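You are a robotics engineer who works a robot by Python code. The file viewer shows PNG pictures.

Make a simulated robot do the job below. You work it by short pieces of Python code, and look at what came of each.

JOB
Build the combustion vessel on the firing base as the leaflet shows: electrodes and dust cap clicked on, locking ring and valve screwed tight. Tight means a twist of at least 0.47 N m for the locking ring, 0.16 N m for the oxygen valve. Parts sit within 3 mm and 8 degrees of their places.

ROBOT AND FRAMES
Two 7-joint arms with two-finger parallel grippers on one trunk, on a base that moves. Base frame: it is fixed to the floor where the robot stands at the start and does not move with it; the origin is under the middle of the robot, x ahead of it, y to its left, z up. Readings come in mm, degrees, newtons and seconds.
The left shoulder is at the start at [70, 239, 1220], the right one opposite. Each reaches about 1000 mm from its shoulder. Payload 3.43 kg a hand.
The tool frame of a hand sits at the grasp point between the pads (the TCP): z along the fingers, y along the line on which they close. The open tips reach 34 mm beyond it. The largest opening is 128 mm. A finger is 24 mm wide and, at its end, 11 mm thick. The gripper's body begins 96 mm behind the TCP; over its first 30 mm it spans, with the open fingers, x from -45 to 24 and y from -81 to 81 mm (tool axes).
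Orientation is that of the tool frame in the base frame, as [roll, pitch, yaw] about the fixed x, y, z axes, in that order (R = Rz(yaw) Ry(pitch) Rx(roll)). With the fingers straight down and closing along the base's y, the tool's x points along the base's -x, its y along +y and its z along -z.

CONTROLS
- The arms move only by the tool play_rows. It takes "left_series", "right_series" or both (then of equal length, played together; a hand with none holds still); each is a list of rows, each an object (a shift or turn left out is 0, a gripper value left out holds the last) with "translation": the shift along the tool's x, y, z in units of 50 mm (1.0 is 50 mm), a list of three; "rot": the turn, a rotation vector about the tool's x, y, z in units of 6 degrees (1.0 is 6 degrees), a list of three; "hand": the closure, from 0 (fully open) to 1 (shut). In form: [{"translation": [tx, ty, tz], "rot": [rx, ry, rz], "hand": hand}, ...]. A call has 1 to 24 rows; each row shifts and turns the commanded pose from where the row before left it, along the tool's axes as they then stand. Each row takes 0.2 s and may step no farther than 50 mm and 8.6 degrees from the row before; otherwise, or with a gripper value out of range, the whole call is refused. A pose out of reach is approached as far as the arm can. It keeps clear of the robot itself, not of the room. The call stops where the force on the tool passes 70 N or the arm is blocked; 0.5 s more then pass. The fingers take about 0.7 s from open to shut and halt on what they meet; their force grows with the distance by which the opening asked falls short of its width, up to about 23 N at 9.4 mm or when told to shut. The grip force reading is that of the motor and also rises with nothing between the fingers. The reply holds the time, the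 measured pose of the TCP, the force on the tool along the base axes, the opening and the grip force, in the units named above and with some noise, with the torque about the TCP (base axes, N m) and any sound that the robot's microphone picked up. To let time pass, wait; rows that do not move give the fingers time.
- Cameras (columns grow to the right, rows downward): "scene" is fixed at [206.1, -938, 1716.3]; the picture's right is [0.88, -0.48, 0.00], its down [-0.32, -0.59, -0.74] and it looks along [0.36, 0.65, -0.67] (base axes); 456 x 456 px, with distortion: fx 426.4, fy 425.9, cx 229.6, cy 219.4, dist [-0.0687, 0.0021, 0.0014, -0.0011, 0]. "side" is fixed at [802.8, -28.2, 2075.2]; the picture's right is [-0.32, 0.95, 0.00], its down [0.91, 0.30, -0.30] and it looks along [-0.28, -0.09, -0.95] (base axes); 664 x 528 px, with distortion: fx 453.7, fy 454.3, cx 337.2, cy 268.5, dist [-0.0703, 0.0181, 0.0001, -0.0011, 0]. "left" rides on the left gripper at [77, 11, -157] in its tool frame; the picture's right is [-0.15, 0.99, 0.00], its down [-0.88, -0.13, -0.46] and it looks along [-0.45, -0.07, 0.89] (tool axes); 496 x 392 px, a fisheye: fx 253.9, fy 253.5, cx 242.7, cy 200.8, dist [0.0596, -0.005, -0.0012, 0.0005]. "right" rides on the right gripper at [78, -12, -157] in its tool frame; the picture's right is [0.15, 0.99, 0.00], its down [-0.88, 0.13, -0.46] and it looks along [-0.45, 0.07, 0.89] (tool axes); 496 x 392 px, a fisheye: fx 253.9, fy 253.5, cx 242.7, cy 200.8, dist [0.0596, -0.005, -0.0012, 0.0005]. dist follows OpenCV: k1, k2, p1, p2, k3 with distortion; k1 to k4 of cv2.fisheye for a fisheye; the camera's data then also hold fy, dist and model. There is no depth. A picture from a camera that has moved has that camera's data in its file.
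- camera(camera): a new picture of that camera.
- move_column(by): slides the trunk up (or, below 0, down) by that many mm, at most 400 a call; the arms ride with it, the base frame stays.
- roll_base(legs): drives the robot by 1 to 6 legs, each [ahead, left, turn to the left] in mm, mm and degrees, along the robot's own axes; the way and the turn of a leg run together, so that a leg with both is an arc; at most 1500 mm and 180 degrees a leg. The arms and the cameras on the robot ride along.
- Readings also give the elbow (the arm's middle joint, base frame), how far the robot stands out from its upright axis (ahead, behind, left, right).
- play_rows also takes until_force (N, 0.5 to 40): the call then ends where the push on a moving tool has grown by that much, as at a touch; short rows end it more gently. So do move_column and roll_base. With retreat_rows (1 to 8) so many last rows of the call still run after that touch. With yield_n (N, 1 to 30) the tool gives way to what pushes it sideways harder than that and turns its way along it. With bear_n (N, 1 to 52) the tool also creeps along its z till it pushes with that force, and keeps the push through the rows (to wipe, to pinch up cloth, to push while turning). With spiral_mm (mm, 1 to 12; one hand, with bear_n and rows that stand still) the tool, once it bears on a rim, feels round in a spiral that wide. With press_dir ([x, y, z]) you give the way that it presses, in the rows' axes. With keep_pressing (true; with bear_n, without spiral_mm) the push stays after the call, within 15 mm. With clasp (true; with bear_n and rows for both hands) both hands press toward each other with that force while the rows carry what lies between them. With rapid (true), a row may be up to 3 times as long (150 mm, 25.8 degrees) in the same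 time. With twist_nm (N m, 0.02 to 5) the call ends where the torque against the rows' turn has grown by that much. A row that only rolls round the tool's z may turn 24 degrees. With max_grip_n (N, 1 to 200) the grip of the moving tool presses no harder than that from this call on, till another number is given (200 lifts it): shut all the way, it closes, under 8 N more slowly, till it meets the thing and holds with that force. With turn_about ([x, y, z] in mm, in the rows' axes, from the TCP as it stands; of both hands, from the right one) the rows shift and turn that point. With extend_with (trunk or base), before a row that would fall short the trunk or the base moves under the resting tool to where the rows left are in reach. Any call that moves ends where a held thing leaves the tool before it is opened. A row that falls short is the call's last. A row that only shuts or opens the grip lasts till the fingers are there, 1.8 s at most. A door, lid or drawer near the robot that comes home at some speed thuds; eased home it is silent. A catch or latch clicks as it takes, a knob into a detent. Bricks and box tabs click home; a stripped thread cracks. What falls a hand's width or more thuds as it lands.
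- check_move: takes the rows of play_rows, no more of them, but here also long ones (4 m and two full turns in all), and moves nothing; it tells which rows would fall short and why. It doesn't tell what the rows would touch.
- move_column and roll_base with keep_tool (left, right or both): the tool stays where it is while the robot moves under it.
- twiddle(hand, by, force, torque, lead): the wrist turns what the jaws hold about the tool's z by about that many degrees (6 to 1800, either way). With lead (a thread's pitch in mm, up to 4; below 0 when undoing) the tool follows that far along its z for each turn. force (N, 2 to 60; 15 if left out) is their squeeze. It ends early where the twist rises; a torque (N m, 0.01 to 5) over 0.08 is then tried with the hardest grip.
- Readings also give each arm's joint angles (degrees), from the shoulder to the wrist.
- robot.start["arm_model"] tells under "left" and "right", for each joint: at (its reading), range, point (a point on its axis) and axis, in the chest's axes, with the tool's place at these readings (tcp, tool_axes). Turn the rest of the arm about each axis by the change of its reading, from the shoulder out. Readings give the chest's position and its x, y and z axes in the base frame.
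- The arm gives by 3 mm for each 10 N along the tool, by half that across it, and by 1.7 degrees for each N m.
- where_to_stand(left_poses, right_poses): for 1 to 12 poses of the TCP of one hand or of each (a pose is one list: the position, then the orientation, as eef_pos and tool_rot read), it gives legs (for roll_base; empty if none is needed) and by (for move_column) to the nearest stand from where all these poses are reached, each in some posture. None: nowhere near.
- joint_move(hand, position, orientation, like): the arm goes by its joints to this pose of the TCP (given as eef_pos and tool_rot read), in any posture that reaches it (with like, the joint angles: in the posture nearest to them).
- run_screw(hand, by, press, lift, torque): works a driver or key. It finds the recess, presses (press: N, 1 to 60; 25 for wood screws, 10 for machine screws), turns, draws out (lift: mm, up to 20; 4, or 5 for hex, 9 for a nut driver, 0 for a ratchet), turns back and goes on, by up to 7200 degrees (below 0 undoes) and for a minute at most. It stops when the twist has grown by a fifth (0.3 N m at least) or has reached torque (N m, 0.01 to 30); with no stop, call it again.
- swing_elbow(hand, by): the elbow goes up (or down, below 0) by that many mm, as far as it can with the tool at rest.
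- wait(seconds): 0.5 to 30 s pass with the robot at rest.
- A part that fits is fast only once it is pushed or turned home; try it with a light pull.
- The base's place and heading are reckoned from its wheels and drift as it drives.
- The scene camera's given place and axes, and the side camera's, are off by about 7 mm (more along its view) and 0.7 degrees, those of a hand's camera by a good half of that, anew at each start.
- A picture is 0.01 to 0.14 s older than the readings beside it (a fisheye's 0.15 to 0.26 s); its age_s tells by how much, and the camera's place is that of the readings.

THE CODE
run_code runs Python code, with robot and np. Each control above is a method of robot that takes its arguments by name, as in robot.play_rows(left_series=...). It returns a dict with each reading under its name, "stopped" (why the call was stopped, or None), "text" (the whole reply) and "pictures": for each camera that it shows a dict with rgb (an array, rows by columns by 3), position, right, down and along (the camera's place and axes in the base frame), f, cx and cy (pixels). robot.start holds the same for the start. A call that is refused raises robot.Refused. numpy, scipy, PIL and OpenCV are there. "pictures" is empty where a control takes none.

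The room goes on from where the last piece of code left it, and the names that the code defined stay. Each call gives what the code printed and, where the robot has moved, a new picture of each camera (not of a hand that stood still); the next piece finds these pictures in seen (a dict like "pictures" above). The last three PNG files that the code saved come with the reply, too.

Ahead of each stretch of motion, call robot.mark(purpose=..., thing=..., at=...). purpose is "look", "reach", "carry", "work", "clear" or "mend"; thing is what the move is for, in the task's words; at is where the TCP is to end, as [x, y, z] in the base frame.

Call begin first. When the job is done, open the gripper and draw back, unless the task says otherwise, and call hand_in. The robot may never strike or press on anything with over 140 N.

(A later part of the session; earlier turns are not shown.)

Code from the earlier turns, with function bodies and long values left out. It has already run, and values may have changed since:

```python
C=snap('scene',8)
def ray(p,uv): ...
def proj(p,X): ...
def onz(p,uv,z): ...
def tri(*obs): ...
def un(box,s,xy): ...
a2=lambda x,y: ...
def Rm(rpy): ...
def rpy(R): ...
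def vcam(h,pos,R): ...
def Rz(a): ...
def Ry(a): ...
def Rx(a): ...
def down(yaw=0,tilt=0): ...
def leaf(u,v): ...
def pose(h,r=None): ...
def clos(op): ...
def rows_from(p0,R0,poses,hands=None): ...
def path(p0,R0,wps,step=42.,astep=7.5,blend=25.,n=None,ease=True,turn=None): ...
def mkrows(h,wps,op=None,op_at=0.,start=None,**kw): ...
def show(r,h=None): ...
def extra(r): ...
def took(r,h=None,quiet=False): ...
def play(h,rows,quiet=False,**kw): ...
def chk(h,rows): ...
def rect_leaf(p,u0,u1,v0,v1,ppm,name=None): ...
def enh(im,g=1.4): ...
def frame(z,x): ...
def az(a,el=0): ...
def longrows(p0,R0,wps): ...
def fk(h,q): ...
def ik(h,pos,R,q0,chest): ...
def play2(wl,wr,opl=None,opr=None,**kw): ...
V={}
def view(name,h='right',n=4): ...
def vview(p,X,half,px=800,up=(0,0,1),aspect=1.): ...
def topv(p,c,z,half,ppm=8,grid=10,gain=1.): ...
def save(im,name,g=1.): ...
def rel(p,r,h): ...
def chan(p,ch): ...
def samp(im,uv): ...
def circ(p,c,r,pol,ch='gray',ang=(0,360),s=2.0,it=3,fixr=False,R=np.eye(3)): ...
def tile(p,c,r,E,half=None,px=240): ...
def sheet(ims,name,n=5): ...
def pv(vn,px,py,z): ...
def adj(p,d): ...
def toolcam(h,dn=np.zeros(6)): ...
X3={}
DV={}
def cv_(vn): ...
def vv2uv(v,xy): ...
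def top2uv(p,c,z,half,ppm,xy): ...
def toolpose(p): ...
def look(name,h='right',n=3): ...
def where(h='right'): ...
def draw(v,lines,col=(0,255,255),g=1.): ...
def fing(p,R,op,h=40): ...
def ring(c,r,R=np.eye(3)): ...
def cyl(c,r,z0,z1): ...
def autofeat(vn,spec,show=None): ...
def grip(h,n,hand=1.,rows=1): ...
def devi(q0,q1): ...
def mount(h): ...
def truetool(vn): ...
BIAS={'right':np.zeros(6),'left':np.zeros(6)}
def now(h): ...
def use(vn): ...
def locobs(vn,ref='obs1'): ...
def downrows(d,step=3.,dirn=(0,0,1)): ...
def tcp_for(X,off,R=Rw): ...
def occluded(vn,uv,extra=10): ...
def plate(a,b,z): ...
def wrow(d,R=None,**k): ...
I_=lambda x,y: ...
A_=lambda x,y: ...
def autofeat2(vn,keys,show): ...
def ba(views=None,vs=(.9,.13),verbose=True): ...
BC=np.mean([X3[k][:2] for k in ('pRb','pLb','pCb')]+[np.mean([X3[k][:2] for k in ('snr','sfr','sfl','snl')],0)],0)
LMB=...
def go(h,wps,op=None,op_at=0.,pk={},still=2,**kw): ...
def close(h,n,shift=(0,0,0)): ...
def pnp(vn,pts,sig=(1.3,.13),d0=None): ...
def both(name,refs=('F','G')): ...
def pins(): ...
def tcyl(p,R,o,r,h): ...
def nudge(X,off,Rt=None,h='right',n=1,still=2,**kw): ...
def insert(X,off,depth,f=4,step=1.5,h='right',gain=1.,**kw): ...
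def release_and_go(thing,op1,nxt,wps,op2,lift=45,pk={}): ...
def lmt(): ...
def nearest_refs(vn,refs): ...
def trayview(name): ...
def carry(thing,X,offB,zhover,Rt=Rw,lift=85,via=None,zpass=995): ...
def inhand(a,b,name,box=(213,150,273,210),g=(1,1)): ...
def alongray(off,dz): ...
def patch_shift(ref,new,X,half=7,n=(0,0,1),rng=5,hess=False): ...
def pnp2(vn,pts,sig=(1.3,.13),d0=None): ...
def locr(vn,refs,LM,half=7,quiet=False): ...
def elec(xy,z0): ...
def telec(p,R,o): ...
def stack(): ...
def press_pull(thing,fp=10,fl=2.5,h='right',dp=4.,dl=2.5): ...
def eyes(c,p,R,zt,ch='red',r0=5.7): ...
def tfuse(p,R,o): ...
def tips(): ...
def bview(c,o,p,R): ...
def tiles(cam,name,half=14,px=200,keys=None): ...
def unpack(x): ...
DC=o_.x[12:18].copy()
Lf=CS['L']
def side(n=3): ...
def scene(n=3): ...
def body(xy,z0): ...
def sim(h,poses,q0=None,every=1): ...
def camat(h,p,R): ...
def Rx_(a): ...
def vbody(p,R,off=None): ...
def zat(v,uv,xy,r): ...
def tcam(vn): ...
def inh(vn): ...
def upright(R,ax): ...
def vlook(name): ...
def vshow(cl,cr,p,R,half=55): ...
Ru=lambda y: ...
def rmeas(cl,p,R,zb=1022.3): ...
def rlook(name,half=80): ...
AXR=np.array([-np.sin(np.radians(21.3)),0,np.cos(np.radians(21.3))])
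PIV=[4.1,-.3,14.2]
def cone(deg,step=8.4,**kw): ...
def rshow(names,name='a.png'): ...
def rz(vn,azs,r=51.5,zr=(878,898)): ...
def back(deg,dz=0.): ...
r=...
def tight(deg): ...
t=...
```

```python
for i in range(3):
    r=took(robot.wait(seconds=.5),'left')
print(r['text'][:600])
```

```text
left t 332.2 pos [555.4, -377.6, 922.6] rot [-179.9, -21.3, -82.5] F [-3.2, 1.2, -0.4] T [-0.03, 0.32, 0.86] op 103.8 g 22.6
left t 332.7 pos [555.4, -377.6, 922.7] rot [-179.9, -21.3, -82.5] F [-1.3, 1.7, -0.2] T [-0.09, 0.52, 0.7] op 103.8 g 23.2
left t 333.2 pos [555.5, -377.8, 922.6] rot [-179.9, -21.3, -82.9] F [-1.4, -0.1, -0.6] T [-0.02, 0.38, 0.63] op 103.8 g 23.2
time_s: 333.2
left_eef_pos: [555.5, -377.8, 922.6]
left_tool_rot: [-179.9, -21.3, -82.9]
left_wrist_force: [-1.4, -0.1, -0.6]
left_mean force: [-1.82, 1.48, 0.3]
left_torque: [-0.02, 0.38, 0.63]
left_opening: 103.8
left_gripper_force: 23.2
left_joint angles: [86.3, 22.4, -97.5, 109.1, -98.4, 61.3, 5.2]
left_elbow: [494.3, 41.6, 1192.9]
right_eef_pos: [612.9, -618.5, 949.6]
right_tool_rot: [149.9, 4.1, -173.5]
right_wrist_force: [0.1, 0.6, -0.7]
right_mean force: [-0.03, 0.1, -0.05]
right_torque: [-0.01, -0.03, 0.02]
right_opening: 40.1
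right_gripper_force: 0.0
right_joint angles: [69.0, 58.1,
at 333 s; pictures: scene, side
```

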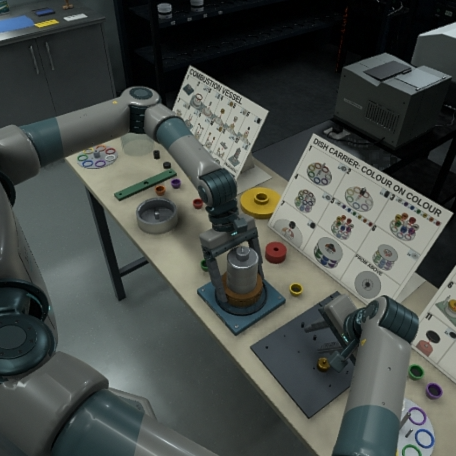

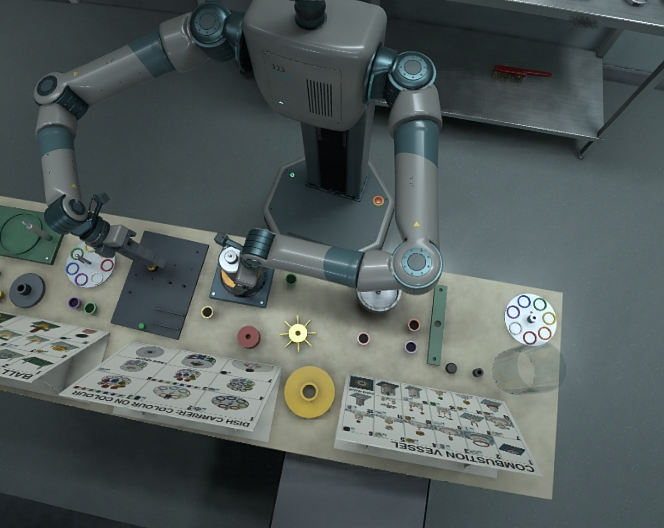

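```python
sd=side(6); sc=scene(6)
SH=np.array([562.,380.])
def stretch(v,lo,hi):
    v=dict(v); v['rgb']=np.clip((v['rgb'].astype(float)-lo)*255/(hi-lo),0,255).astype(np.uint8); return v
def shv(SH,r,z1,z0=850):
    ims=[]
    for cam,lo,hi in ((sd,50,190),(sc,10,190),(Lf,50,190),(cv_('BR1'),20,255)):
        v=stretch(vview(cam,(*SH,950),140,px=700),lo,hi); ims.append(draw(v,cyl(SH,r,z0,z1)))
    sheet(ims,'a.png',2)
shv(SH,58,1060)
v=vview(cv_('oRL12'),X3['valve'],25,px=600); a_=draw(v,[],g=1.5)
v=vview(cv_('oRL12'),X3['valve'],25,px=600)
ims=[a_]
for vn in V:
    if V[vn]['hand']=='right':
        cc=cv_(vn); q=proj(cc,X3['valve'])[0]; d=np.linalg.norm(cc['position']-X3['valve'])
        if 10<q[0]<486 and 10<q[1]<235 and d<260 and not occluded(vn,q,6): print(vn,np.round(q),round(d),np.round(cc['position']))
a_.save('b.png')
```

```text
I [207. 122.] 257 [ 666. -626. 1123.]
J [192. 146.] 189 [ 670. -622. 1051.]
t [192. 146.] 189 [ 670. -622. 1051.]
J2 [191. 145.] 188 [ 670. -623. 1050.]
L [ 55. 115.] 233 [ 753. -586. 1049.]
L2 [ 56. 114.] 230 [ 752. -587. 1047.]
N2 [161. 203.] 219 [ 653. -528. 1055.]
P [120. 171.] 216 [ 690. -550. 1052.]
P2 [121. 172.] 212 [ 687. -551. 1048.]
R [118. 201.] 232 [ 690. -520. 1054.]
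R2 [113. 194.] 222 [ 692. -530. 1046.]
R3 [115. 195.] 221 [ 691. -530. 1047.]
T2 [161. 152.] 194 [ 661. -578. 1048.]
T3 [163. 151.] 191 [ 660. -580. 1047.]
W [212. 113.] 204 [ 630. -610. 1073.]
W2 [211. 112.] 205 [ 631. -611. 1073.]
AA [138. 131.] 201 [ 562. -573. 1053.]
AB [138. 131.] 201 [ 562. -573. 1053.]
AK [348.  46.] 197 [ 659. -703. 1053.]
AL [348.  45.] 194 [ 660. -702. 1049.]
BR1 [175. 154.] 227 [ 537. -712. 1073.]
BR2 [178. 153.] 227 [ 539. -715. 1072.]
oBL4 [178. 153.] 226 [ 539. -715. 1072.]
oBL5 [178. 152.] 227 [ 539. -715. 1072.]
oBL6 [178. 153.] 226 [ 539. -714. 1072.]
oRL1 [177. 153.] 226 [ 538. -714. 1072.]
oRL2 [176. 153.] 226 [ 538. -713. 1072.]
oRL4 [178. 153.] 226 [ 539. -715. 1072.]
oRL5 [178. 153.] 227 [ 539. -715. 1072.]
oRL6 [178. 153.] 227 [ 539. -715. 1072.]
oRL7 [177. 153.] 227 [ 538. -714. 1072.]
oRL8 [177. 153.] 227 [ 538. -715. 1072.]
oRL9 [177. 153.] 227 [ 537. -714. 1072.]
oRL10 [177. 153.] 227 [ 538. -715. 1072.]
oRL11 [177. 153.] 227 [ 538. -715. 1072.]
oRL12 [178. 153.] 227 [ 538. -715. 1072.]
at 333 s; pictures: a.png, b.png
```

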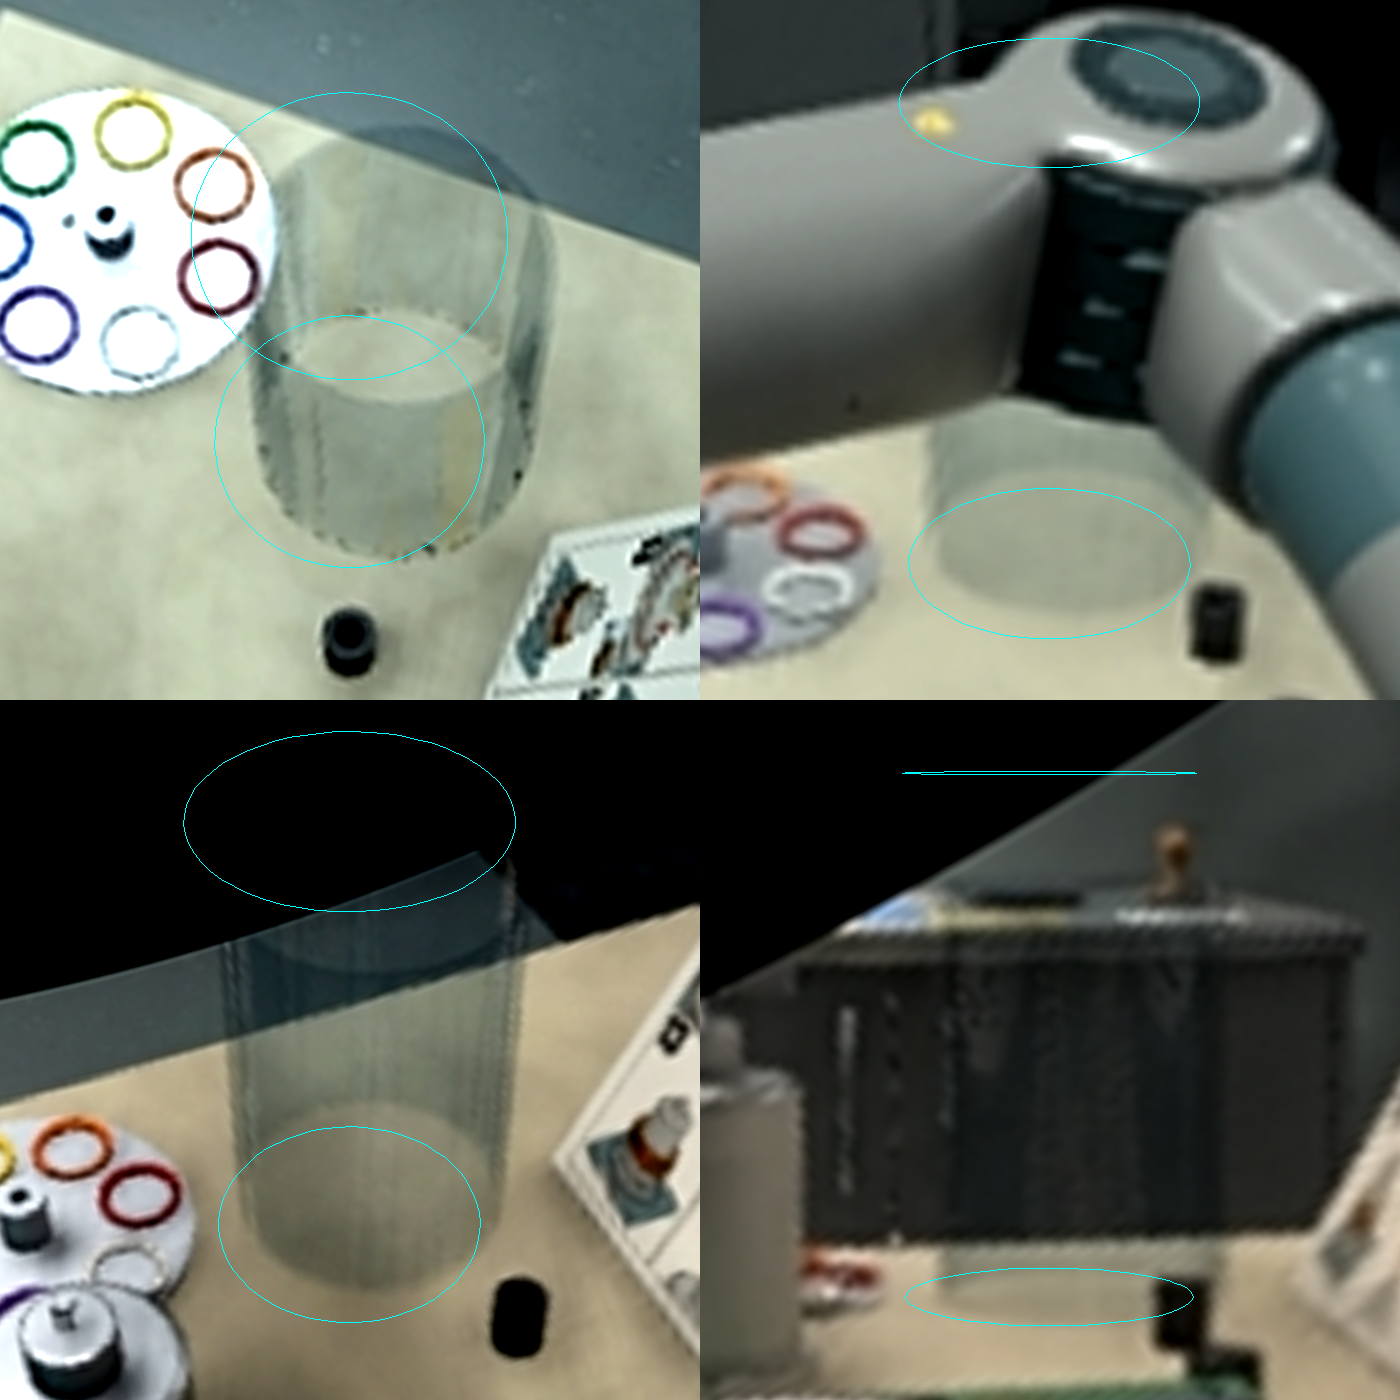

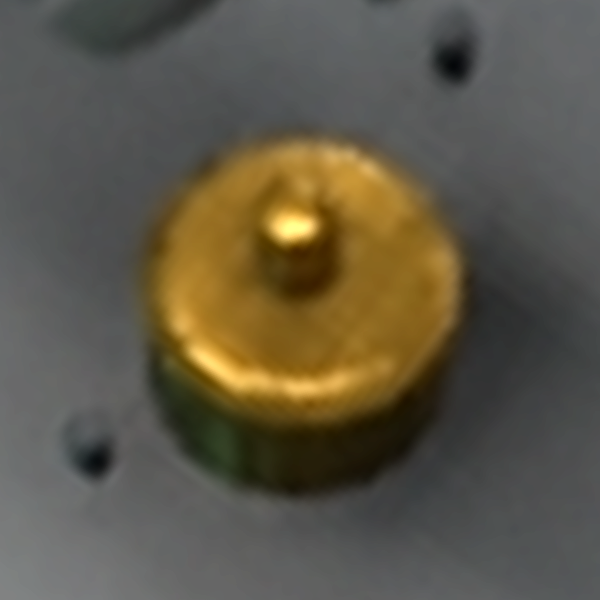

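```python
SH=np.array([574.,396.])
def shv(SH,r,z1,z0=850):
    ims=[]
    for cam,lo,hi in ((sd,50,190),(cv_('BL1'),50,190),(Lf,50,190),(adj(C,DC),10,160)):
        v=stretch(vview(cam,(*SH,950),140,px=700),lo,hi); ims.append(draw(v,cyl(SH,r,z0,z1)))
    sheet(ims,'a.png',2)
shv(SH,58,1038)
```

```text
at 333 s; pictures: a.png
```

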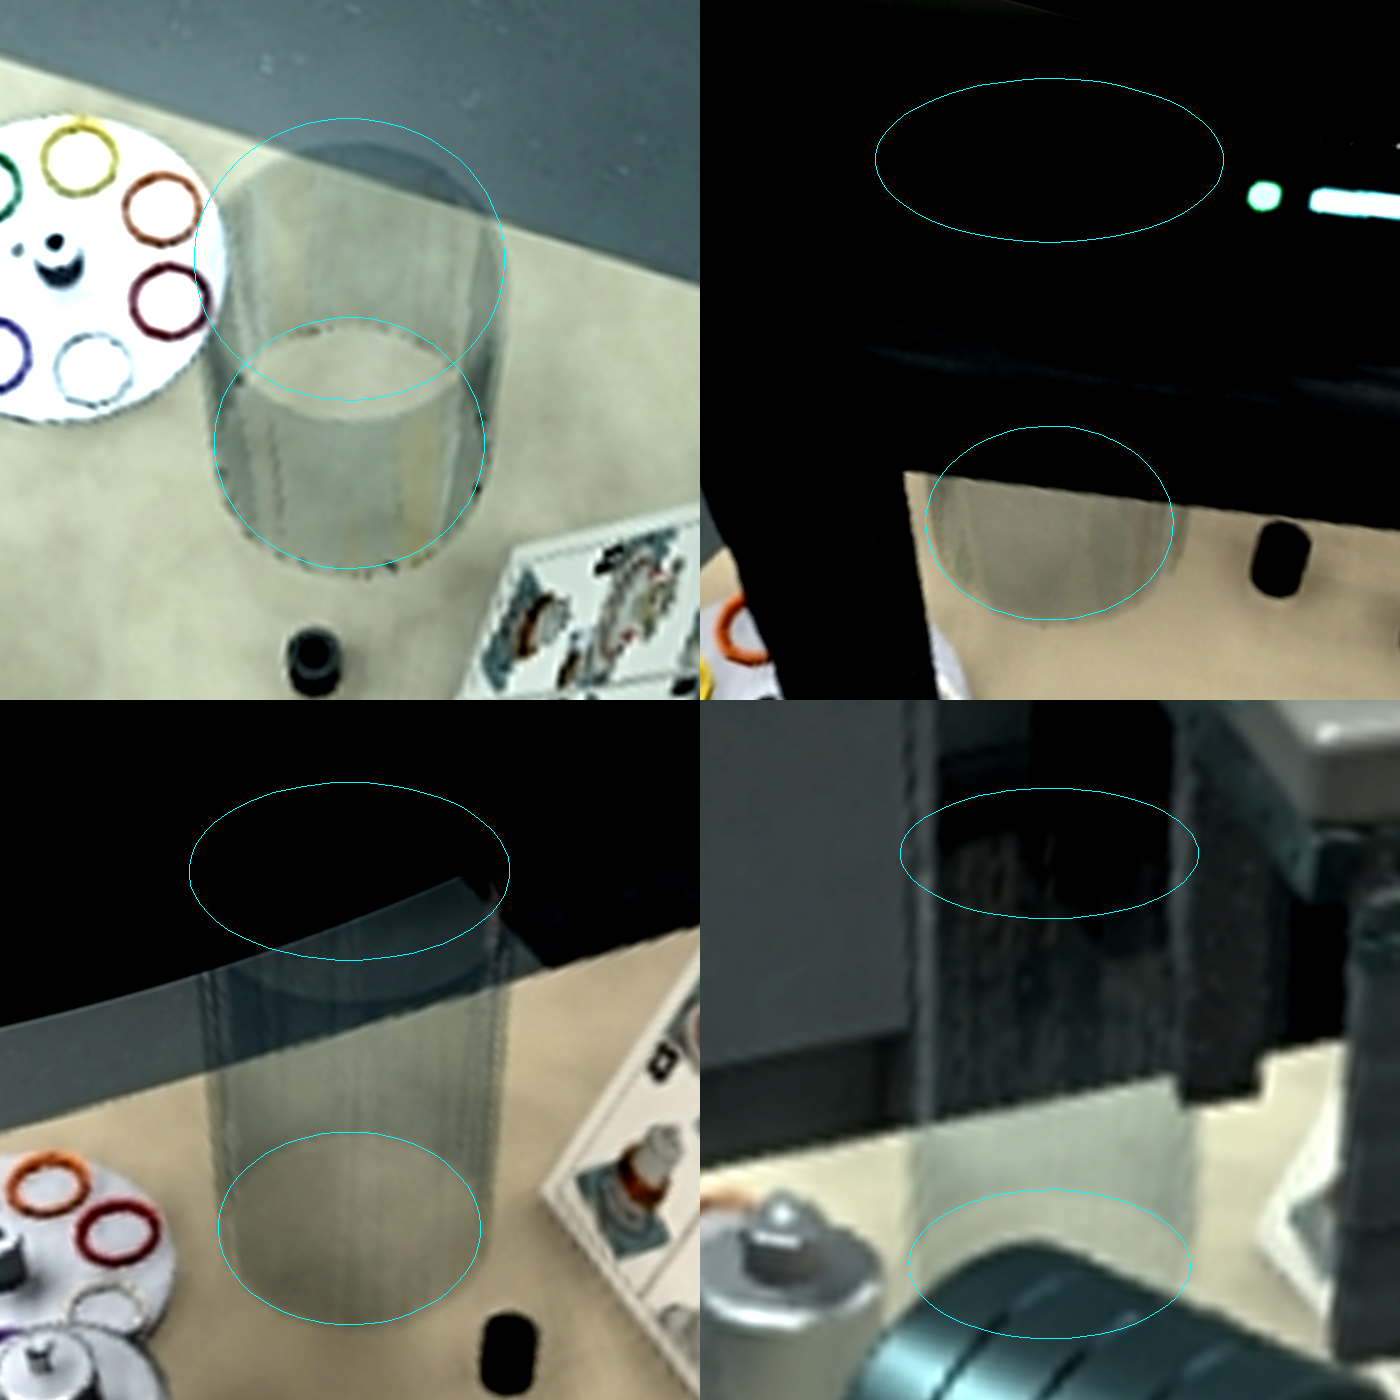

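```python
SH=np.array([576.,394.5])
p,R=pose('left')
robot.mark(purpose='clear',thing='locking ring',at=list(p+[-10,110,110]))
r=play('left',[{'hand':clos(124)},{}])
p,R=pose('left'); pr_,Rr_=pose('right'); yw=(rpy(R)[2]-180)%360
wl=[(p+[-3,20,50],R),(p+[-15,140,150],down(yw-8,-14)),(np.array([550,150,1115.]),down(50)),(np.array([572,370,1105.]),down(32)),(np.array([*SH,1072.]),down(30))]
a=mkrows('left',wl,start=(p,R),op=128,step=44,blend=50); n=len(a)
RVv=down(8); wr=[(np.array([613.8,-641,921.]),RVv)]
b=mkrows('right',wr,start=(pr_,Rr_),op=38,n=9); b=[{}]*(n-len(b))+b; print(n,len(b))
print(robot.check_move(left_series=a,right_series=b)['text'])
r=took(robot.play_rows(left_series=a[:n-9],right_series=b[:n-9])) if False else None
robot.mark(purpose='reach',thing='oxygen valve',at=[613.8,-641,895])
r=took(robot.play_rows(left_series=a+[{}]*3,right_series=b+[{}]*3))
print(r['left_joint angles'],r['left_elbow'],r['right_joint angles'],r['right_elbow'])
c,p,R=trayview('VA')
a1=circ(c,[*X3['valve'][:2],871.3],12,-1,'yel',(0,360),2.5); print(a1[:3],R.T@(a1[0]-p))
v=vview(c,X3['valve'],32,px=700,up=R[:,0]); a_=draw(v,[ring(a1[0],a1[1])]+fing(p,R,38),g=1.5)
BIAS['left']=np.zeros(6); cl=look('SL1','left'); pl,Rl=now('left')
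v=vview(cl,(*SH,1000),95,px=700,up=Rl[:,0]); b_=draw(v,cyl(SH,58.5,850,1022)+fing(pl,Rl,128),g=1.3)
sheet([a_,b_],'a.png')
```

```text
left t 334.0 pos [555.7, -378.2, 922.7] rot [-179.6, -21.8, -84.1] F [-0.4, -0.4, 0.8] T [0.03, -0.02, -0.02] op 123.8 g 0.1
  >> left joints allow a turn about the tool's z of: [170.0, -170.0]
21 21
every row is in reach
left t 339.7 pos [579.2, 394.4, 1077.7] rot [179.9, 0.1, -149.9] F [-0.6, 0.5, -0.1] T [-0.01, 0.0, 0.02] op 127.8 g 0.0
right t 339.7 pos [614.1, -639.1, 920.9] rot [179.9, 0.1, -172.1] F [0.1, -0.7, -0.3] T [0.02, -0.02, 0.0] op 38.2 g 0.0
  >> left joints allow a turn about the tool's z of: [10.0, -330.0] | right joints allow a turn about the tool's z of: [310.0, -30.0]
[101.5, 71.0, -90.8, 61.1, -91.7, 100.1, -160.0] [253.6, 303.3, 1254.7] [76.5, 50.8, -80.3, 102.6, -98.5, 90.8, -137.1] [372.9, -881.9, 1155.8]
VA n 6 res 0.2 0.53 dv [-0.65 -1.01  0.58 -0.11 -0.05 -0.15]
right TCP by camera [ 612.74 -639.43  920.52] tilt/yaw [0.12 0.06 7.92] reading-cam [1.36 0.33 0.38]
(array([ 614.01, -640.94,  871.3 ]), np.float64(13.143516636181625), 0.34862159427486245) [-1.1  -1.78 49.22]
at 340 s; pictures: scene, right, left, side, a.png
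```

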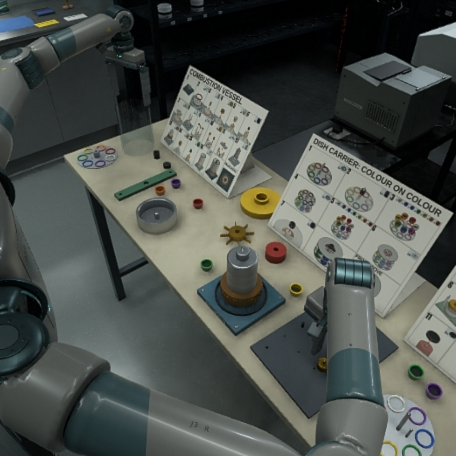

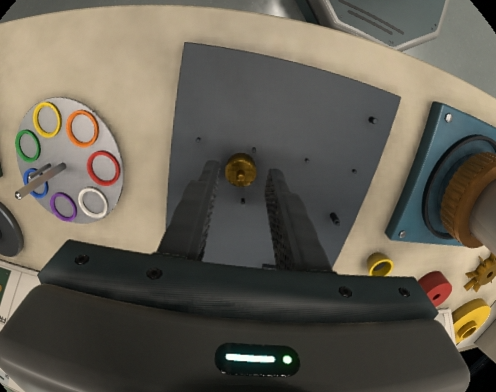

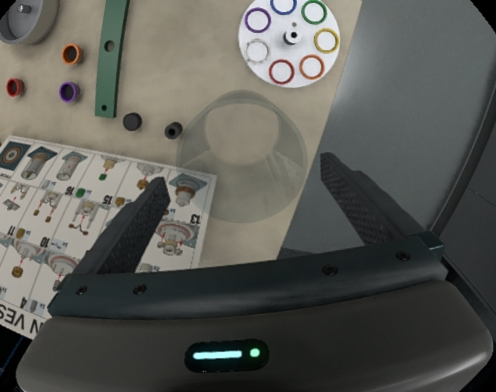

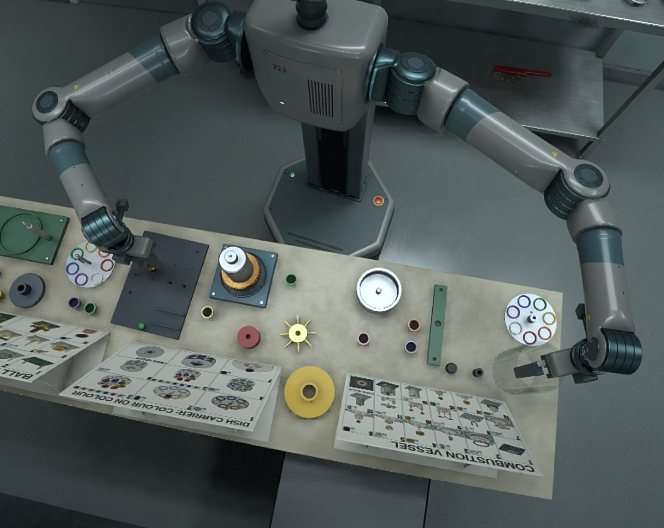

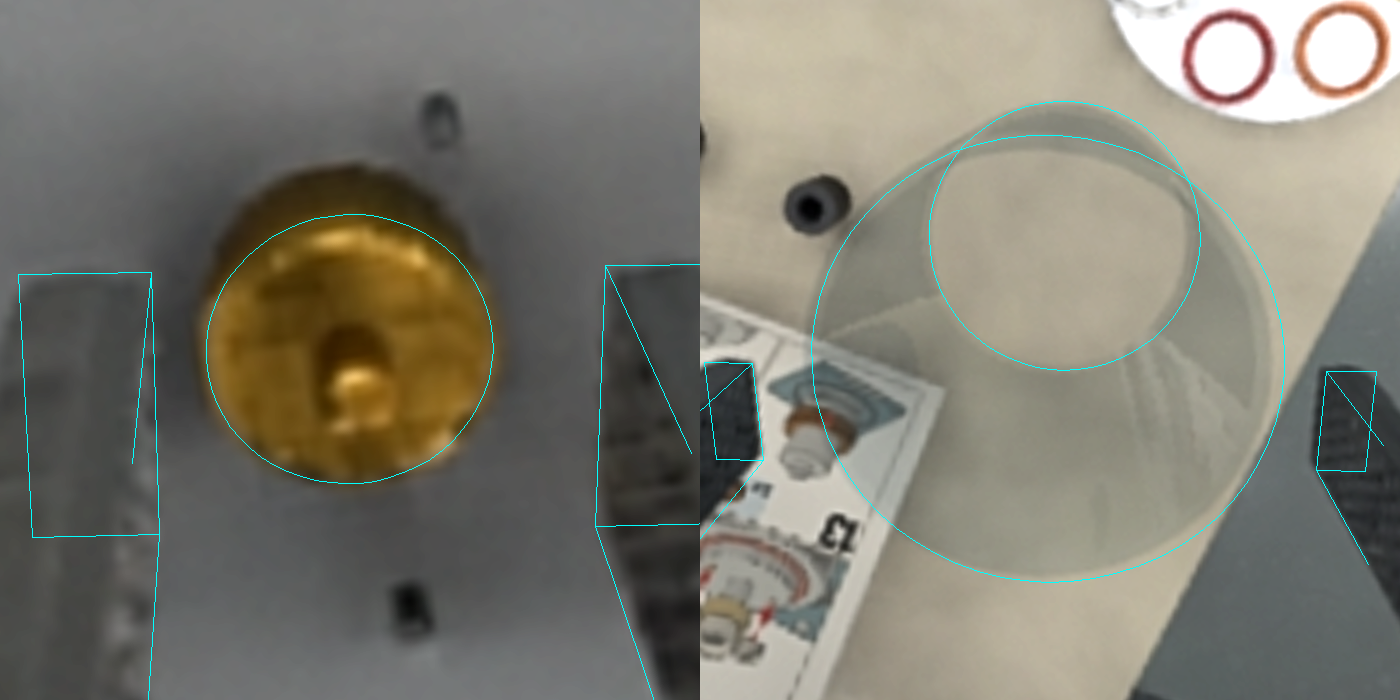

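```python
VV=a1[0][:2].copy()
r=go('right',[(np.array([*VV,895.8]),down(8))],op=35,pk=dict(step=12),still=2)
c,p,R=trayview('VB_')
a1=circ(c,[*VV,871.3],13,-1,'yel',(0,360),2); e=R.T@(a1[0]-p); print(a1[:3],e)
v=vview(c,X3['valve'],32,px=700,up=R[:,0]); draw(v,[ring(a1[0],a1[1])]+fing(p,R,35),g=1.5).save('a.png')
```

```text
right t 341.0 pos [616.2, -640.1, 896.9] rot [179.9, 0.0, -172.1] F [-0.5, -0.1, 0.4] T [0.02, -0.03, -0.01] op 35.2 g 0.0
  >> right joints allow a turn about the tool's z of: [320.0, -30.0]
VB_ n 6 res 0.23 1.61 dv [-0.57  0.45  0.31  0.    0.06 -0.15]
right TCP by camera [ 614.29 -640.79  897.04] tilt/yaw [0.02 0.03 7.84] reading-cam [ 1.91  0.69 -0.14]
(array([ 614.21, -640.21,  871.3 ]), np.float64(12.642041831008575), 0.3392602886631548) [-0.02  0.58 25.74]
at 341 s; pictures: scene, right, side, a.png
```

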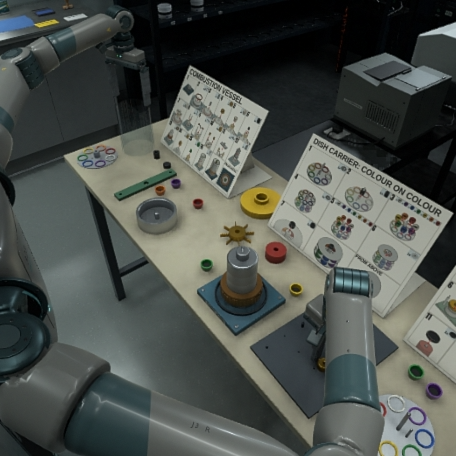

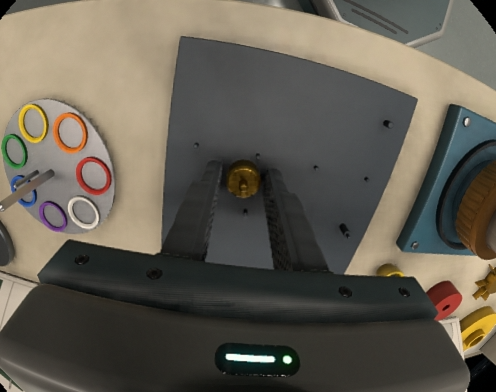

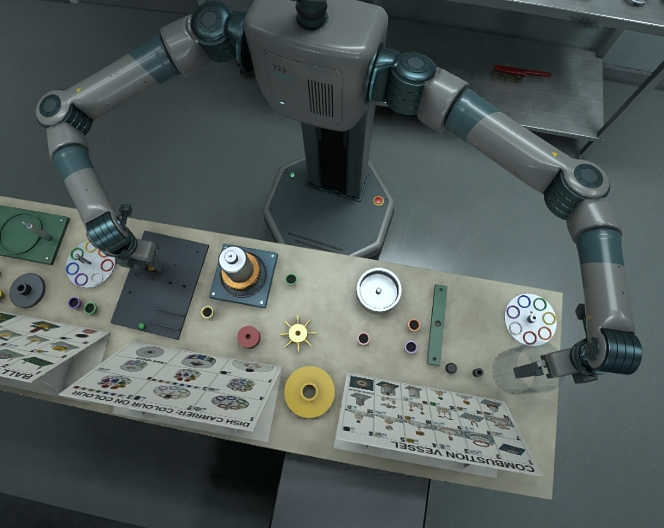

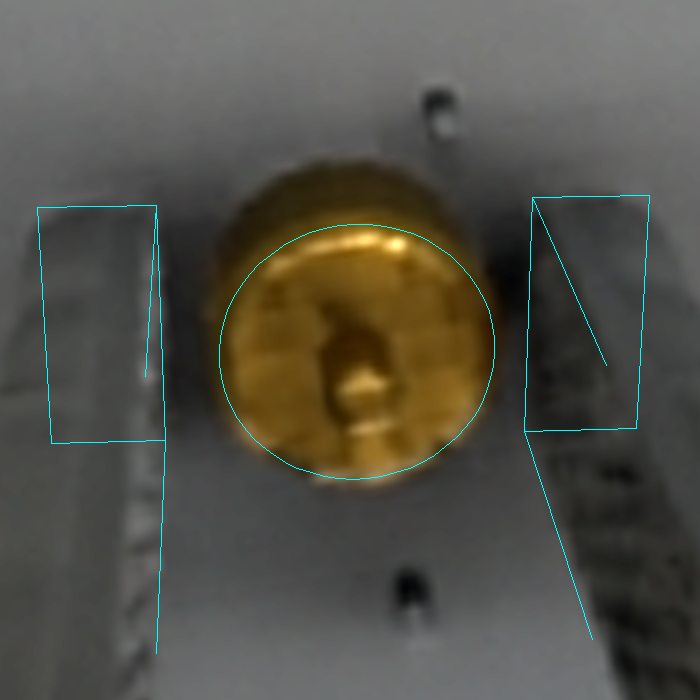

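```python
r=close('right',200,(.6,.4,1.)); r=took(robot.wait(seconds=.5),'right') if r['right_gripper_force']<15 else r
c,p,R=trayview('VC')
def vfit(vn,zt,x0=0.):
    m=tcam(vn); a=circ(m,[x0,0,zt],13,-1,'yel',((110,250),),2); b=circ(m,[x0,0,zt+17],13.3,-1,'yel',(-60,60),2); return a,b
a1=circ(c,[*VV,870.3],13.2,-1,'yel',(280,460),2); b1=circ(c,[*VV,854.5],13.3,-1,'yel',(128,248),2,fixr=True); print(a1[:3],R.T@(a1[0]-p)); print(b1[:3],R.T@(b1[0]-p))
v=vview(c,X3['valve'],25,px=700,up=R[:,0]); draw(v,[ring(a1[0],a1[1]),ring(b1[0],b1[1])],g=1.8).save('a.png')
```

```text
right t 341.9 pos [615.8, -639.9, 896.6] rot [180.0, 0.0, -172.1] F [0.6, -0.1, 2.0] T [0.0, 0.01, 0.01] op 26.3 g 22.9
  >> right joints allow a turn about the tool's z of: [320.0, -30.0]
VC n 6 res 0.28 1.73 dv [-0.35 -0.09  0.65 -0.01  0.07 -0.11]
right TCP by camera [ 613.55 -640.52  896.13] tilt/yaw [-0.08  0.07  7.87] reading-cam [2.25 0.62 0.47]
(array([ 613.48, -640.45,  870.3 ]), np.float64(13.662690200821231), 0.2103243095168349) [ 0.03  0.11 25.83]
(array([ 614.4 , -640.86,  854.5 ]), 13.3, 0.13649418533901236) [-0.84 -0.4  41.63]
at 342 s; pictures: scene, right, side, a.png
```

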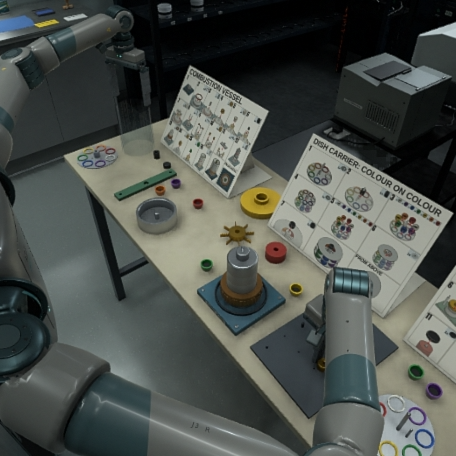

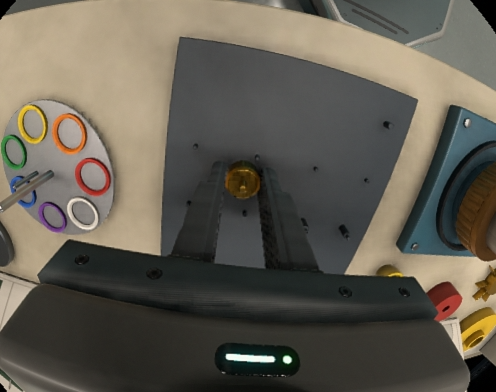

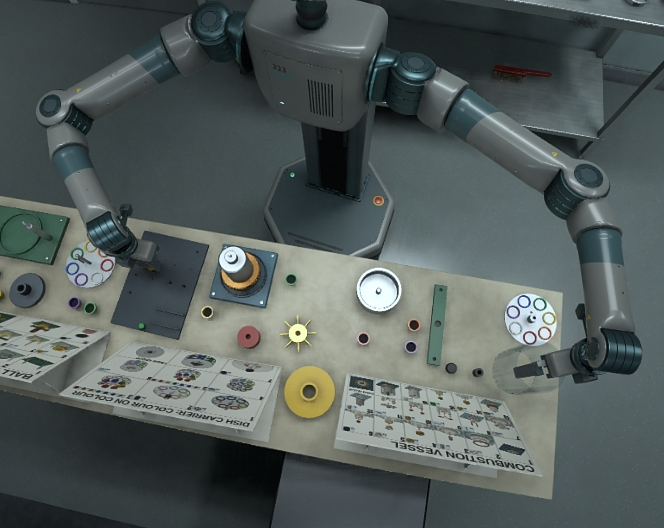

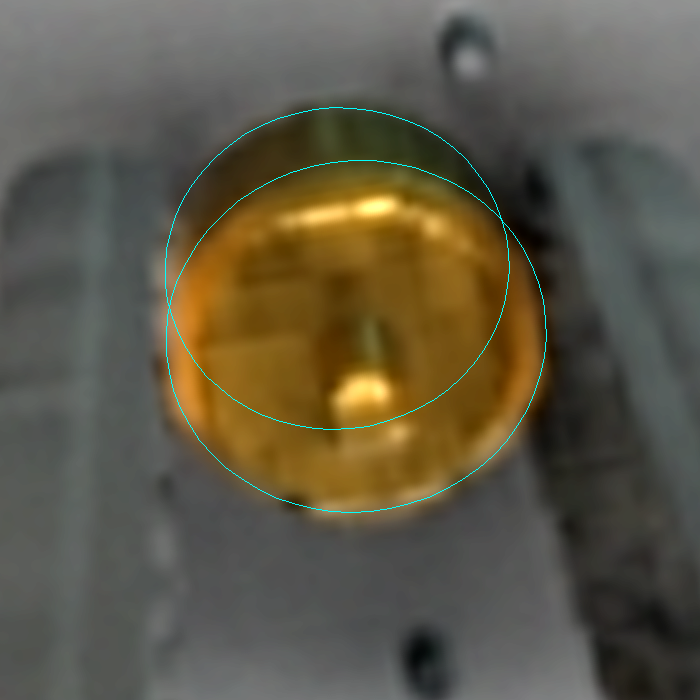

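```python
offB=np.array([.3,0,39.6]); Rt=down(45)
p,R=now('right'); hv=tcp_for([*BC,1042],offB,Rt)
robot.mark(purpose='carry',thing='oxygen valve',at=list(tcp_for([*BC,1024],offB,Rt)))
r=go('right',[(p+[0,0,110],down(12)),(np.array([580,-500,1112.]),down(32)),(hv+[0,0,26],Rt),(hv,Rt)],pk=dict(step=38,blend=40),still=3)
print(r['right_joint angles'],r['right_mean force'])
def vlk(name,refs=('RL5','AC','AE','AM','O','F')):
    look(name); BIAS['right']=np.zeros(6); c=locr(name,list(refs),LMB); p,R=use(name); where(); return c,p,R
c,p,R=vlk('VD'); X=p+R@offB; print('valve bottom',X)
v=vview(c,(*BC,1020),45,px=900,up=R[:,0]); draw(v,tcyl(p,R,offB,13.5,16),g=1.); draw(v,[ring([*BC,1002.5],32.5),ring([*BC,1022.3],14.5),ring([*BC,1003],14.5),ring([*BC,1035],3.7)],(255,0,0)).save('a.png')
```

```text
right t 345.4 pos [557.1, -385.4, 1080.9] rot [-179.8, 0.1, -135.0] F [-0.4, -0.5, -0.8] T [-0.02, -0.01, -0.03] op 26.3 g 23.1
  >> right joints allow a turn about the tool's z of: [320.0, -30.0]
[96.2, 24.1, -83.0, 107.5, -82.1, 97.2, -140.9] [0.37, -0.18, -1.29]
VD n 10 res 0.13 0.29 dv [ 0.16 -0.64  0.39 -0.02 -0.05  0.08]
right TCP by camera [ 555.94 -384.66 1079.28] tilt/yaw [-0.23 -0.16 45.04] reading-cam [ 1.16 -0.74  1.62]
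valve bottom [ 555.92 -384.91 1039.68]
at 345 s; pictures: scene, right, side, a.png
```

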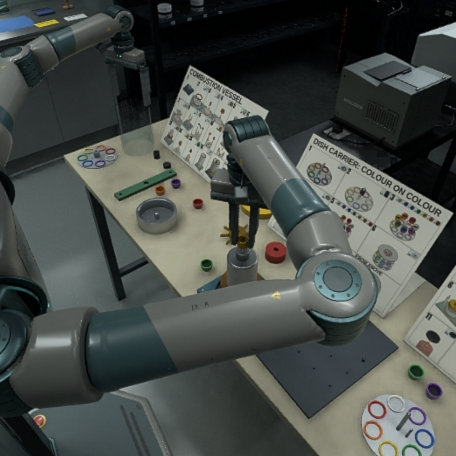

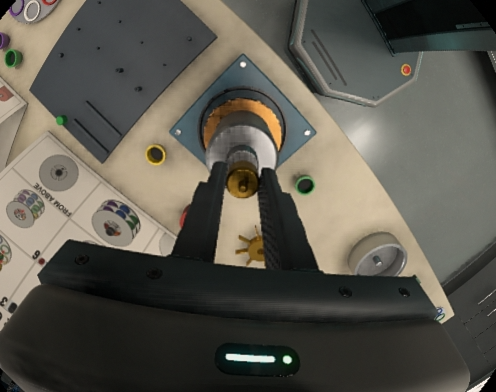

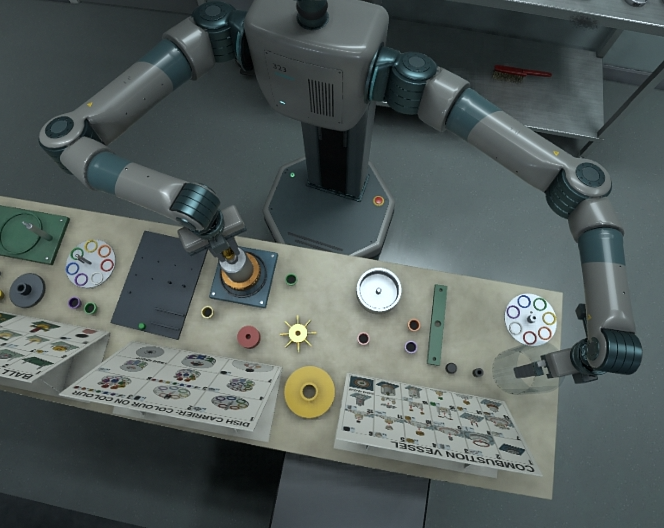

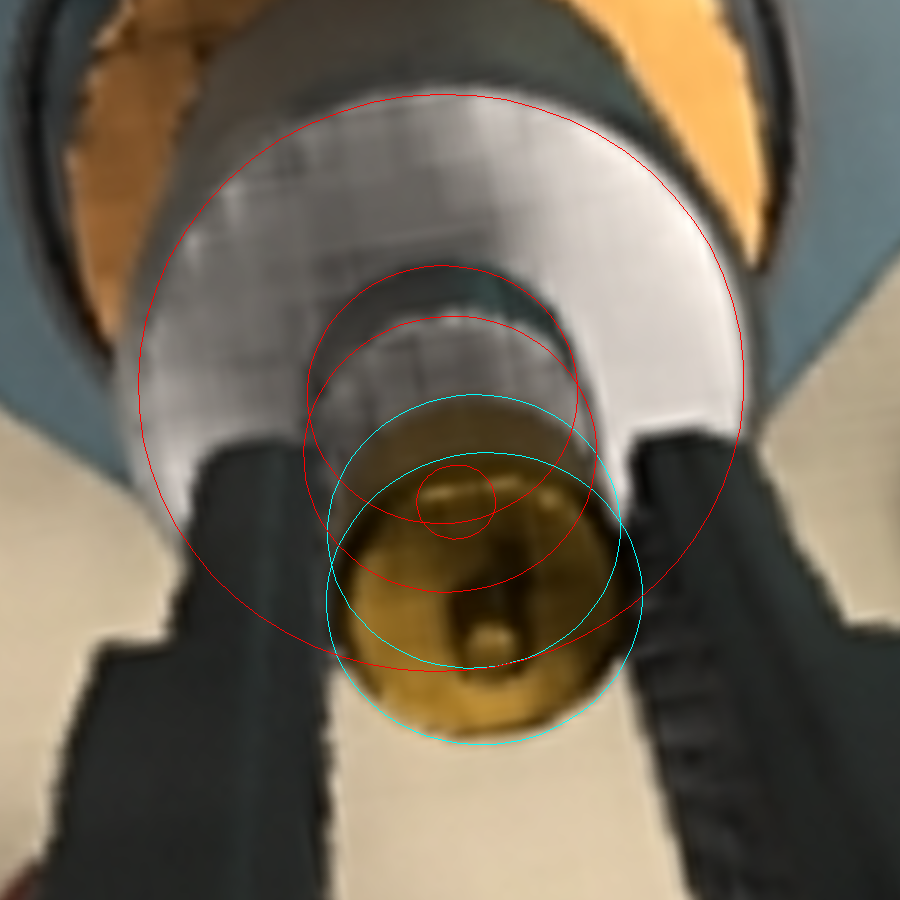

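```python
def bfit(c,R):
    ax=np.degrees(np.arctan2(R[1,0],R[0,0]))
    t=circ(c,[*BC,1002.5],32.8,-1,'gray',(ax-95,ax+95),2.5); b=circ(c,[*BC,1003],14.7,1,'gray',(ax-70,ax+70),2); print('top',t[:3],'boss foot',b[:3]); return t[0],b[0]
bfit(c,R)
for vn in ('RL6',):
    pass
TGV=np.array([555.9,-386.85])
r=nudge([*TGV,1037.2],offB,down(45),n=1,still=3)
c,p,R=vlk('VE',('VD','AC','O')); print('valve bottom',p+R@offB); bfit(c,R)
```

```text
top (array([ 554.65, -387.4 , 1002.5 ]), np.float64(31.94629122581396), 0.1856936824083583) boss foot (array([ 555.79, -387.01, 1003.  ]), np.float64(14.893592270767611), 0.1541871087015308)
right t 346.2 pos [557.4, -387.9, 1080.3] rot [179.7, -0.1, -135.0] F [-0.4, 0.3, -1.0] T [0.02, 0.03, -0.01] op 26.3 g 23.2
  >> right joints allow a turn about the tool's z of: [320.0, -30.0]
VE n 12 res 0.08 0.44 dv [-1.32 -1.03  0.6  -0.04  0.06  0.07]
right TCP by camera [ 555.6  -388.17 1077.5 ] tilt/yaw [ 0.14  0.05 45.  ] reading-cam [1.8  0.27 2.8 ]
valve bottom [ 555.29 -388.34 1037.9 ]
top (array([ 554.5 , -387.08, 1002.5 ]), np.float64(32.046411677870715), 0.1863506651075808) boss foot (array([ 555.09, -387.12, 1003.  ]), np.float64(14.337415425263428), 0.15733161912282906)
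at 346 s; pictures: scene, side
```

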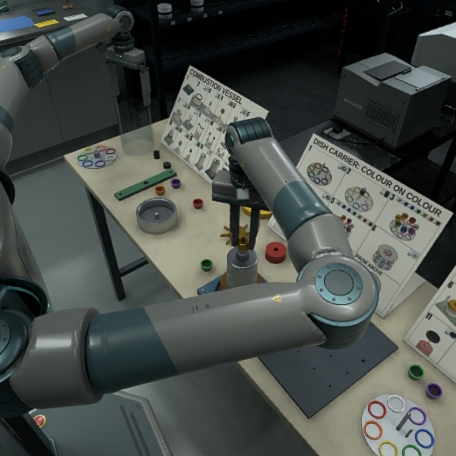

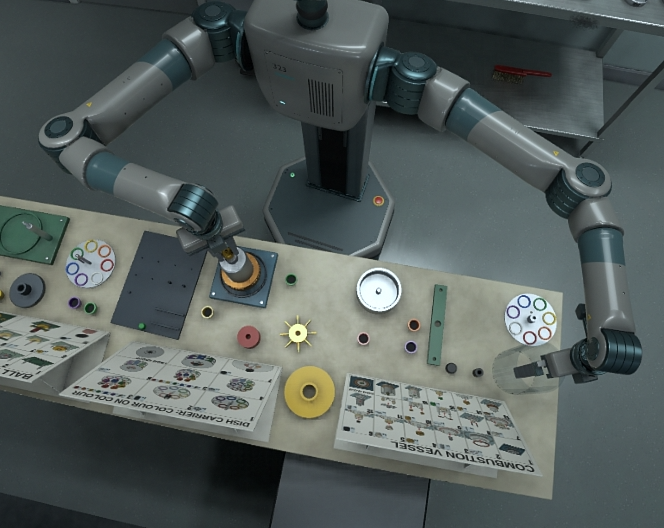

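```python
TGV=np.array([555.7,-386.95])
r=insert([*TGV,0],offB,16,f=4,step=1.,gain=.8); print(r['right_mean force'])
c,p,R=vlk('VF',('VD','AC','O')); print('valve bottom',p+R@offB); bfit(c,R)
def vshow2(c,p,R,name='a.png'):
    v=vview(c,(*BC,1020),45,px=800,up=R[:,0]); draw(v,tcyl(p,R,offB,13.5,16),g=1.2); a_=draw(v,[ring([*BC,1002.5],32.5),ring([*BC,1022.3],14.5),ring([*BC,1003],14.5)],(255,0,0))
    v=vview(scene(5),(*BC,1030),45,px=800); b_=draw(v,[],g=1.6); sheet([a_,b_],name)
vshow2(c,p,R)
```

```text
right t 349.0 pos [556.8, -387.1, 1070.4] rot [179.7, -0.2, -135.0] F [-1.2, 1.9, -0.5] T [0.0, 0.0, 0.01] op 26.3 g 22.8
STOPPED stopped in row 11 (right hand): the force on the tool changed by as much as was asked; the commanded pose now lies on the row's line, as far along as the tool got
  >> right joints allow a turn about the tool's z of: [320.0, -30.0] | stopped in row 11 (right hand): the force on the tool changed by as much as was asked; the commanded pose now lies on the row's line, as far along as the tool got
right t 349.5 pos [556.8, -387.1, 1070.4] rot [179.7, -0.2, -135.0] F [-1.8, 1.6, -0.5] T [0.01, 0.03, 0.02] op 26.3 g 23.5
[-2.03, 2.03, -0.66]
VF n 12 res 0.06 0.4 dv [-0.23 -0.63  0.75 -0.02  0.03 -0.03]
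right TCP by camera [ 555.58 -386.86 1067.86] tilt/yaw [ 0.26  0.14 45.07] reading-cam [ 1.22 -0.24  2.54]
valve bottom [ 555.17 -387.01 1028.26]
top (array([ 554.88, -387.2 , 1002.5 ]), np.float64(32.06673820586998), 0.15884119965266508) boss foot (array([ 556.06, -386.57, 1003.  ]), np.float64(15.175440307467913), 0.182281270510065)
at 349 s; pictures: scene, right, side, a.png
```

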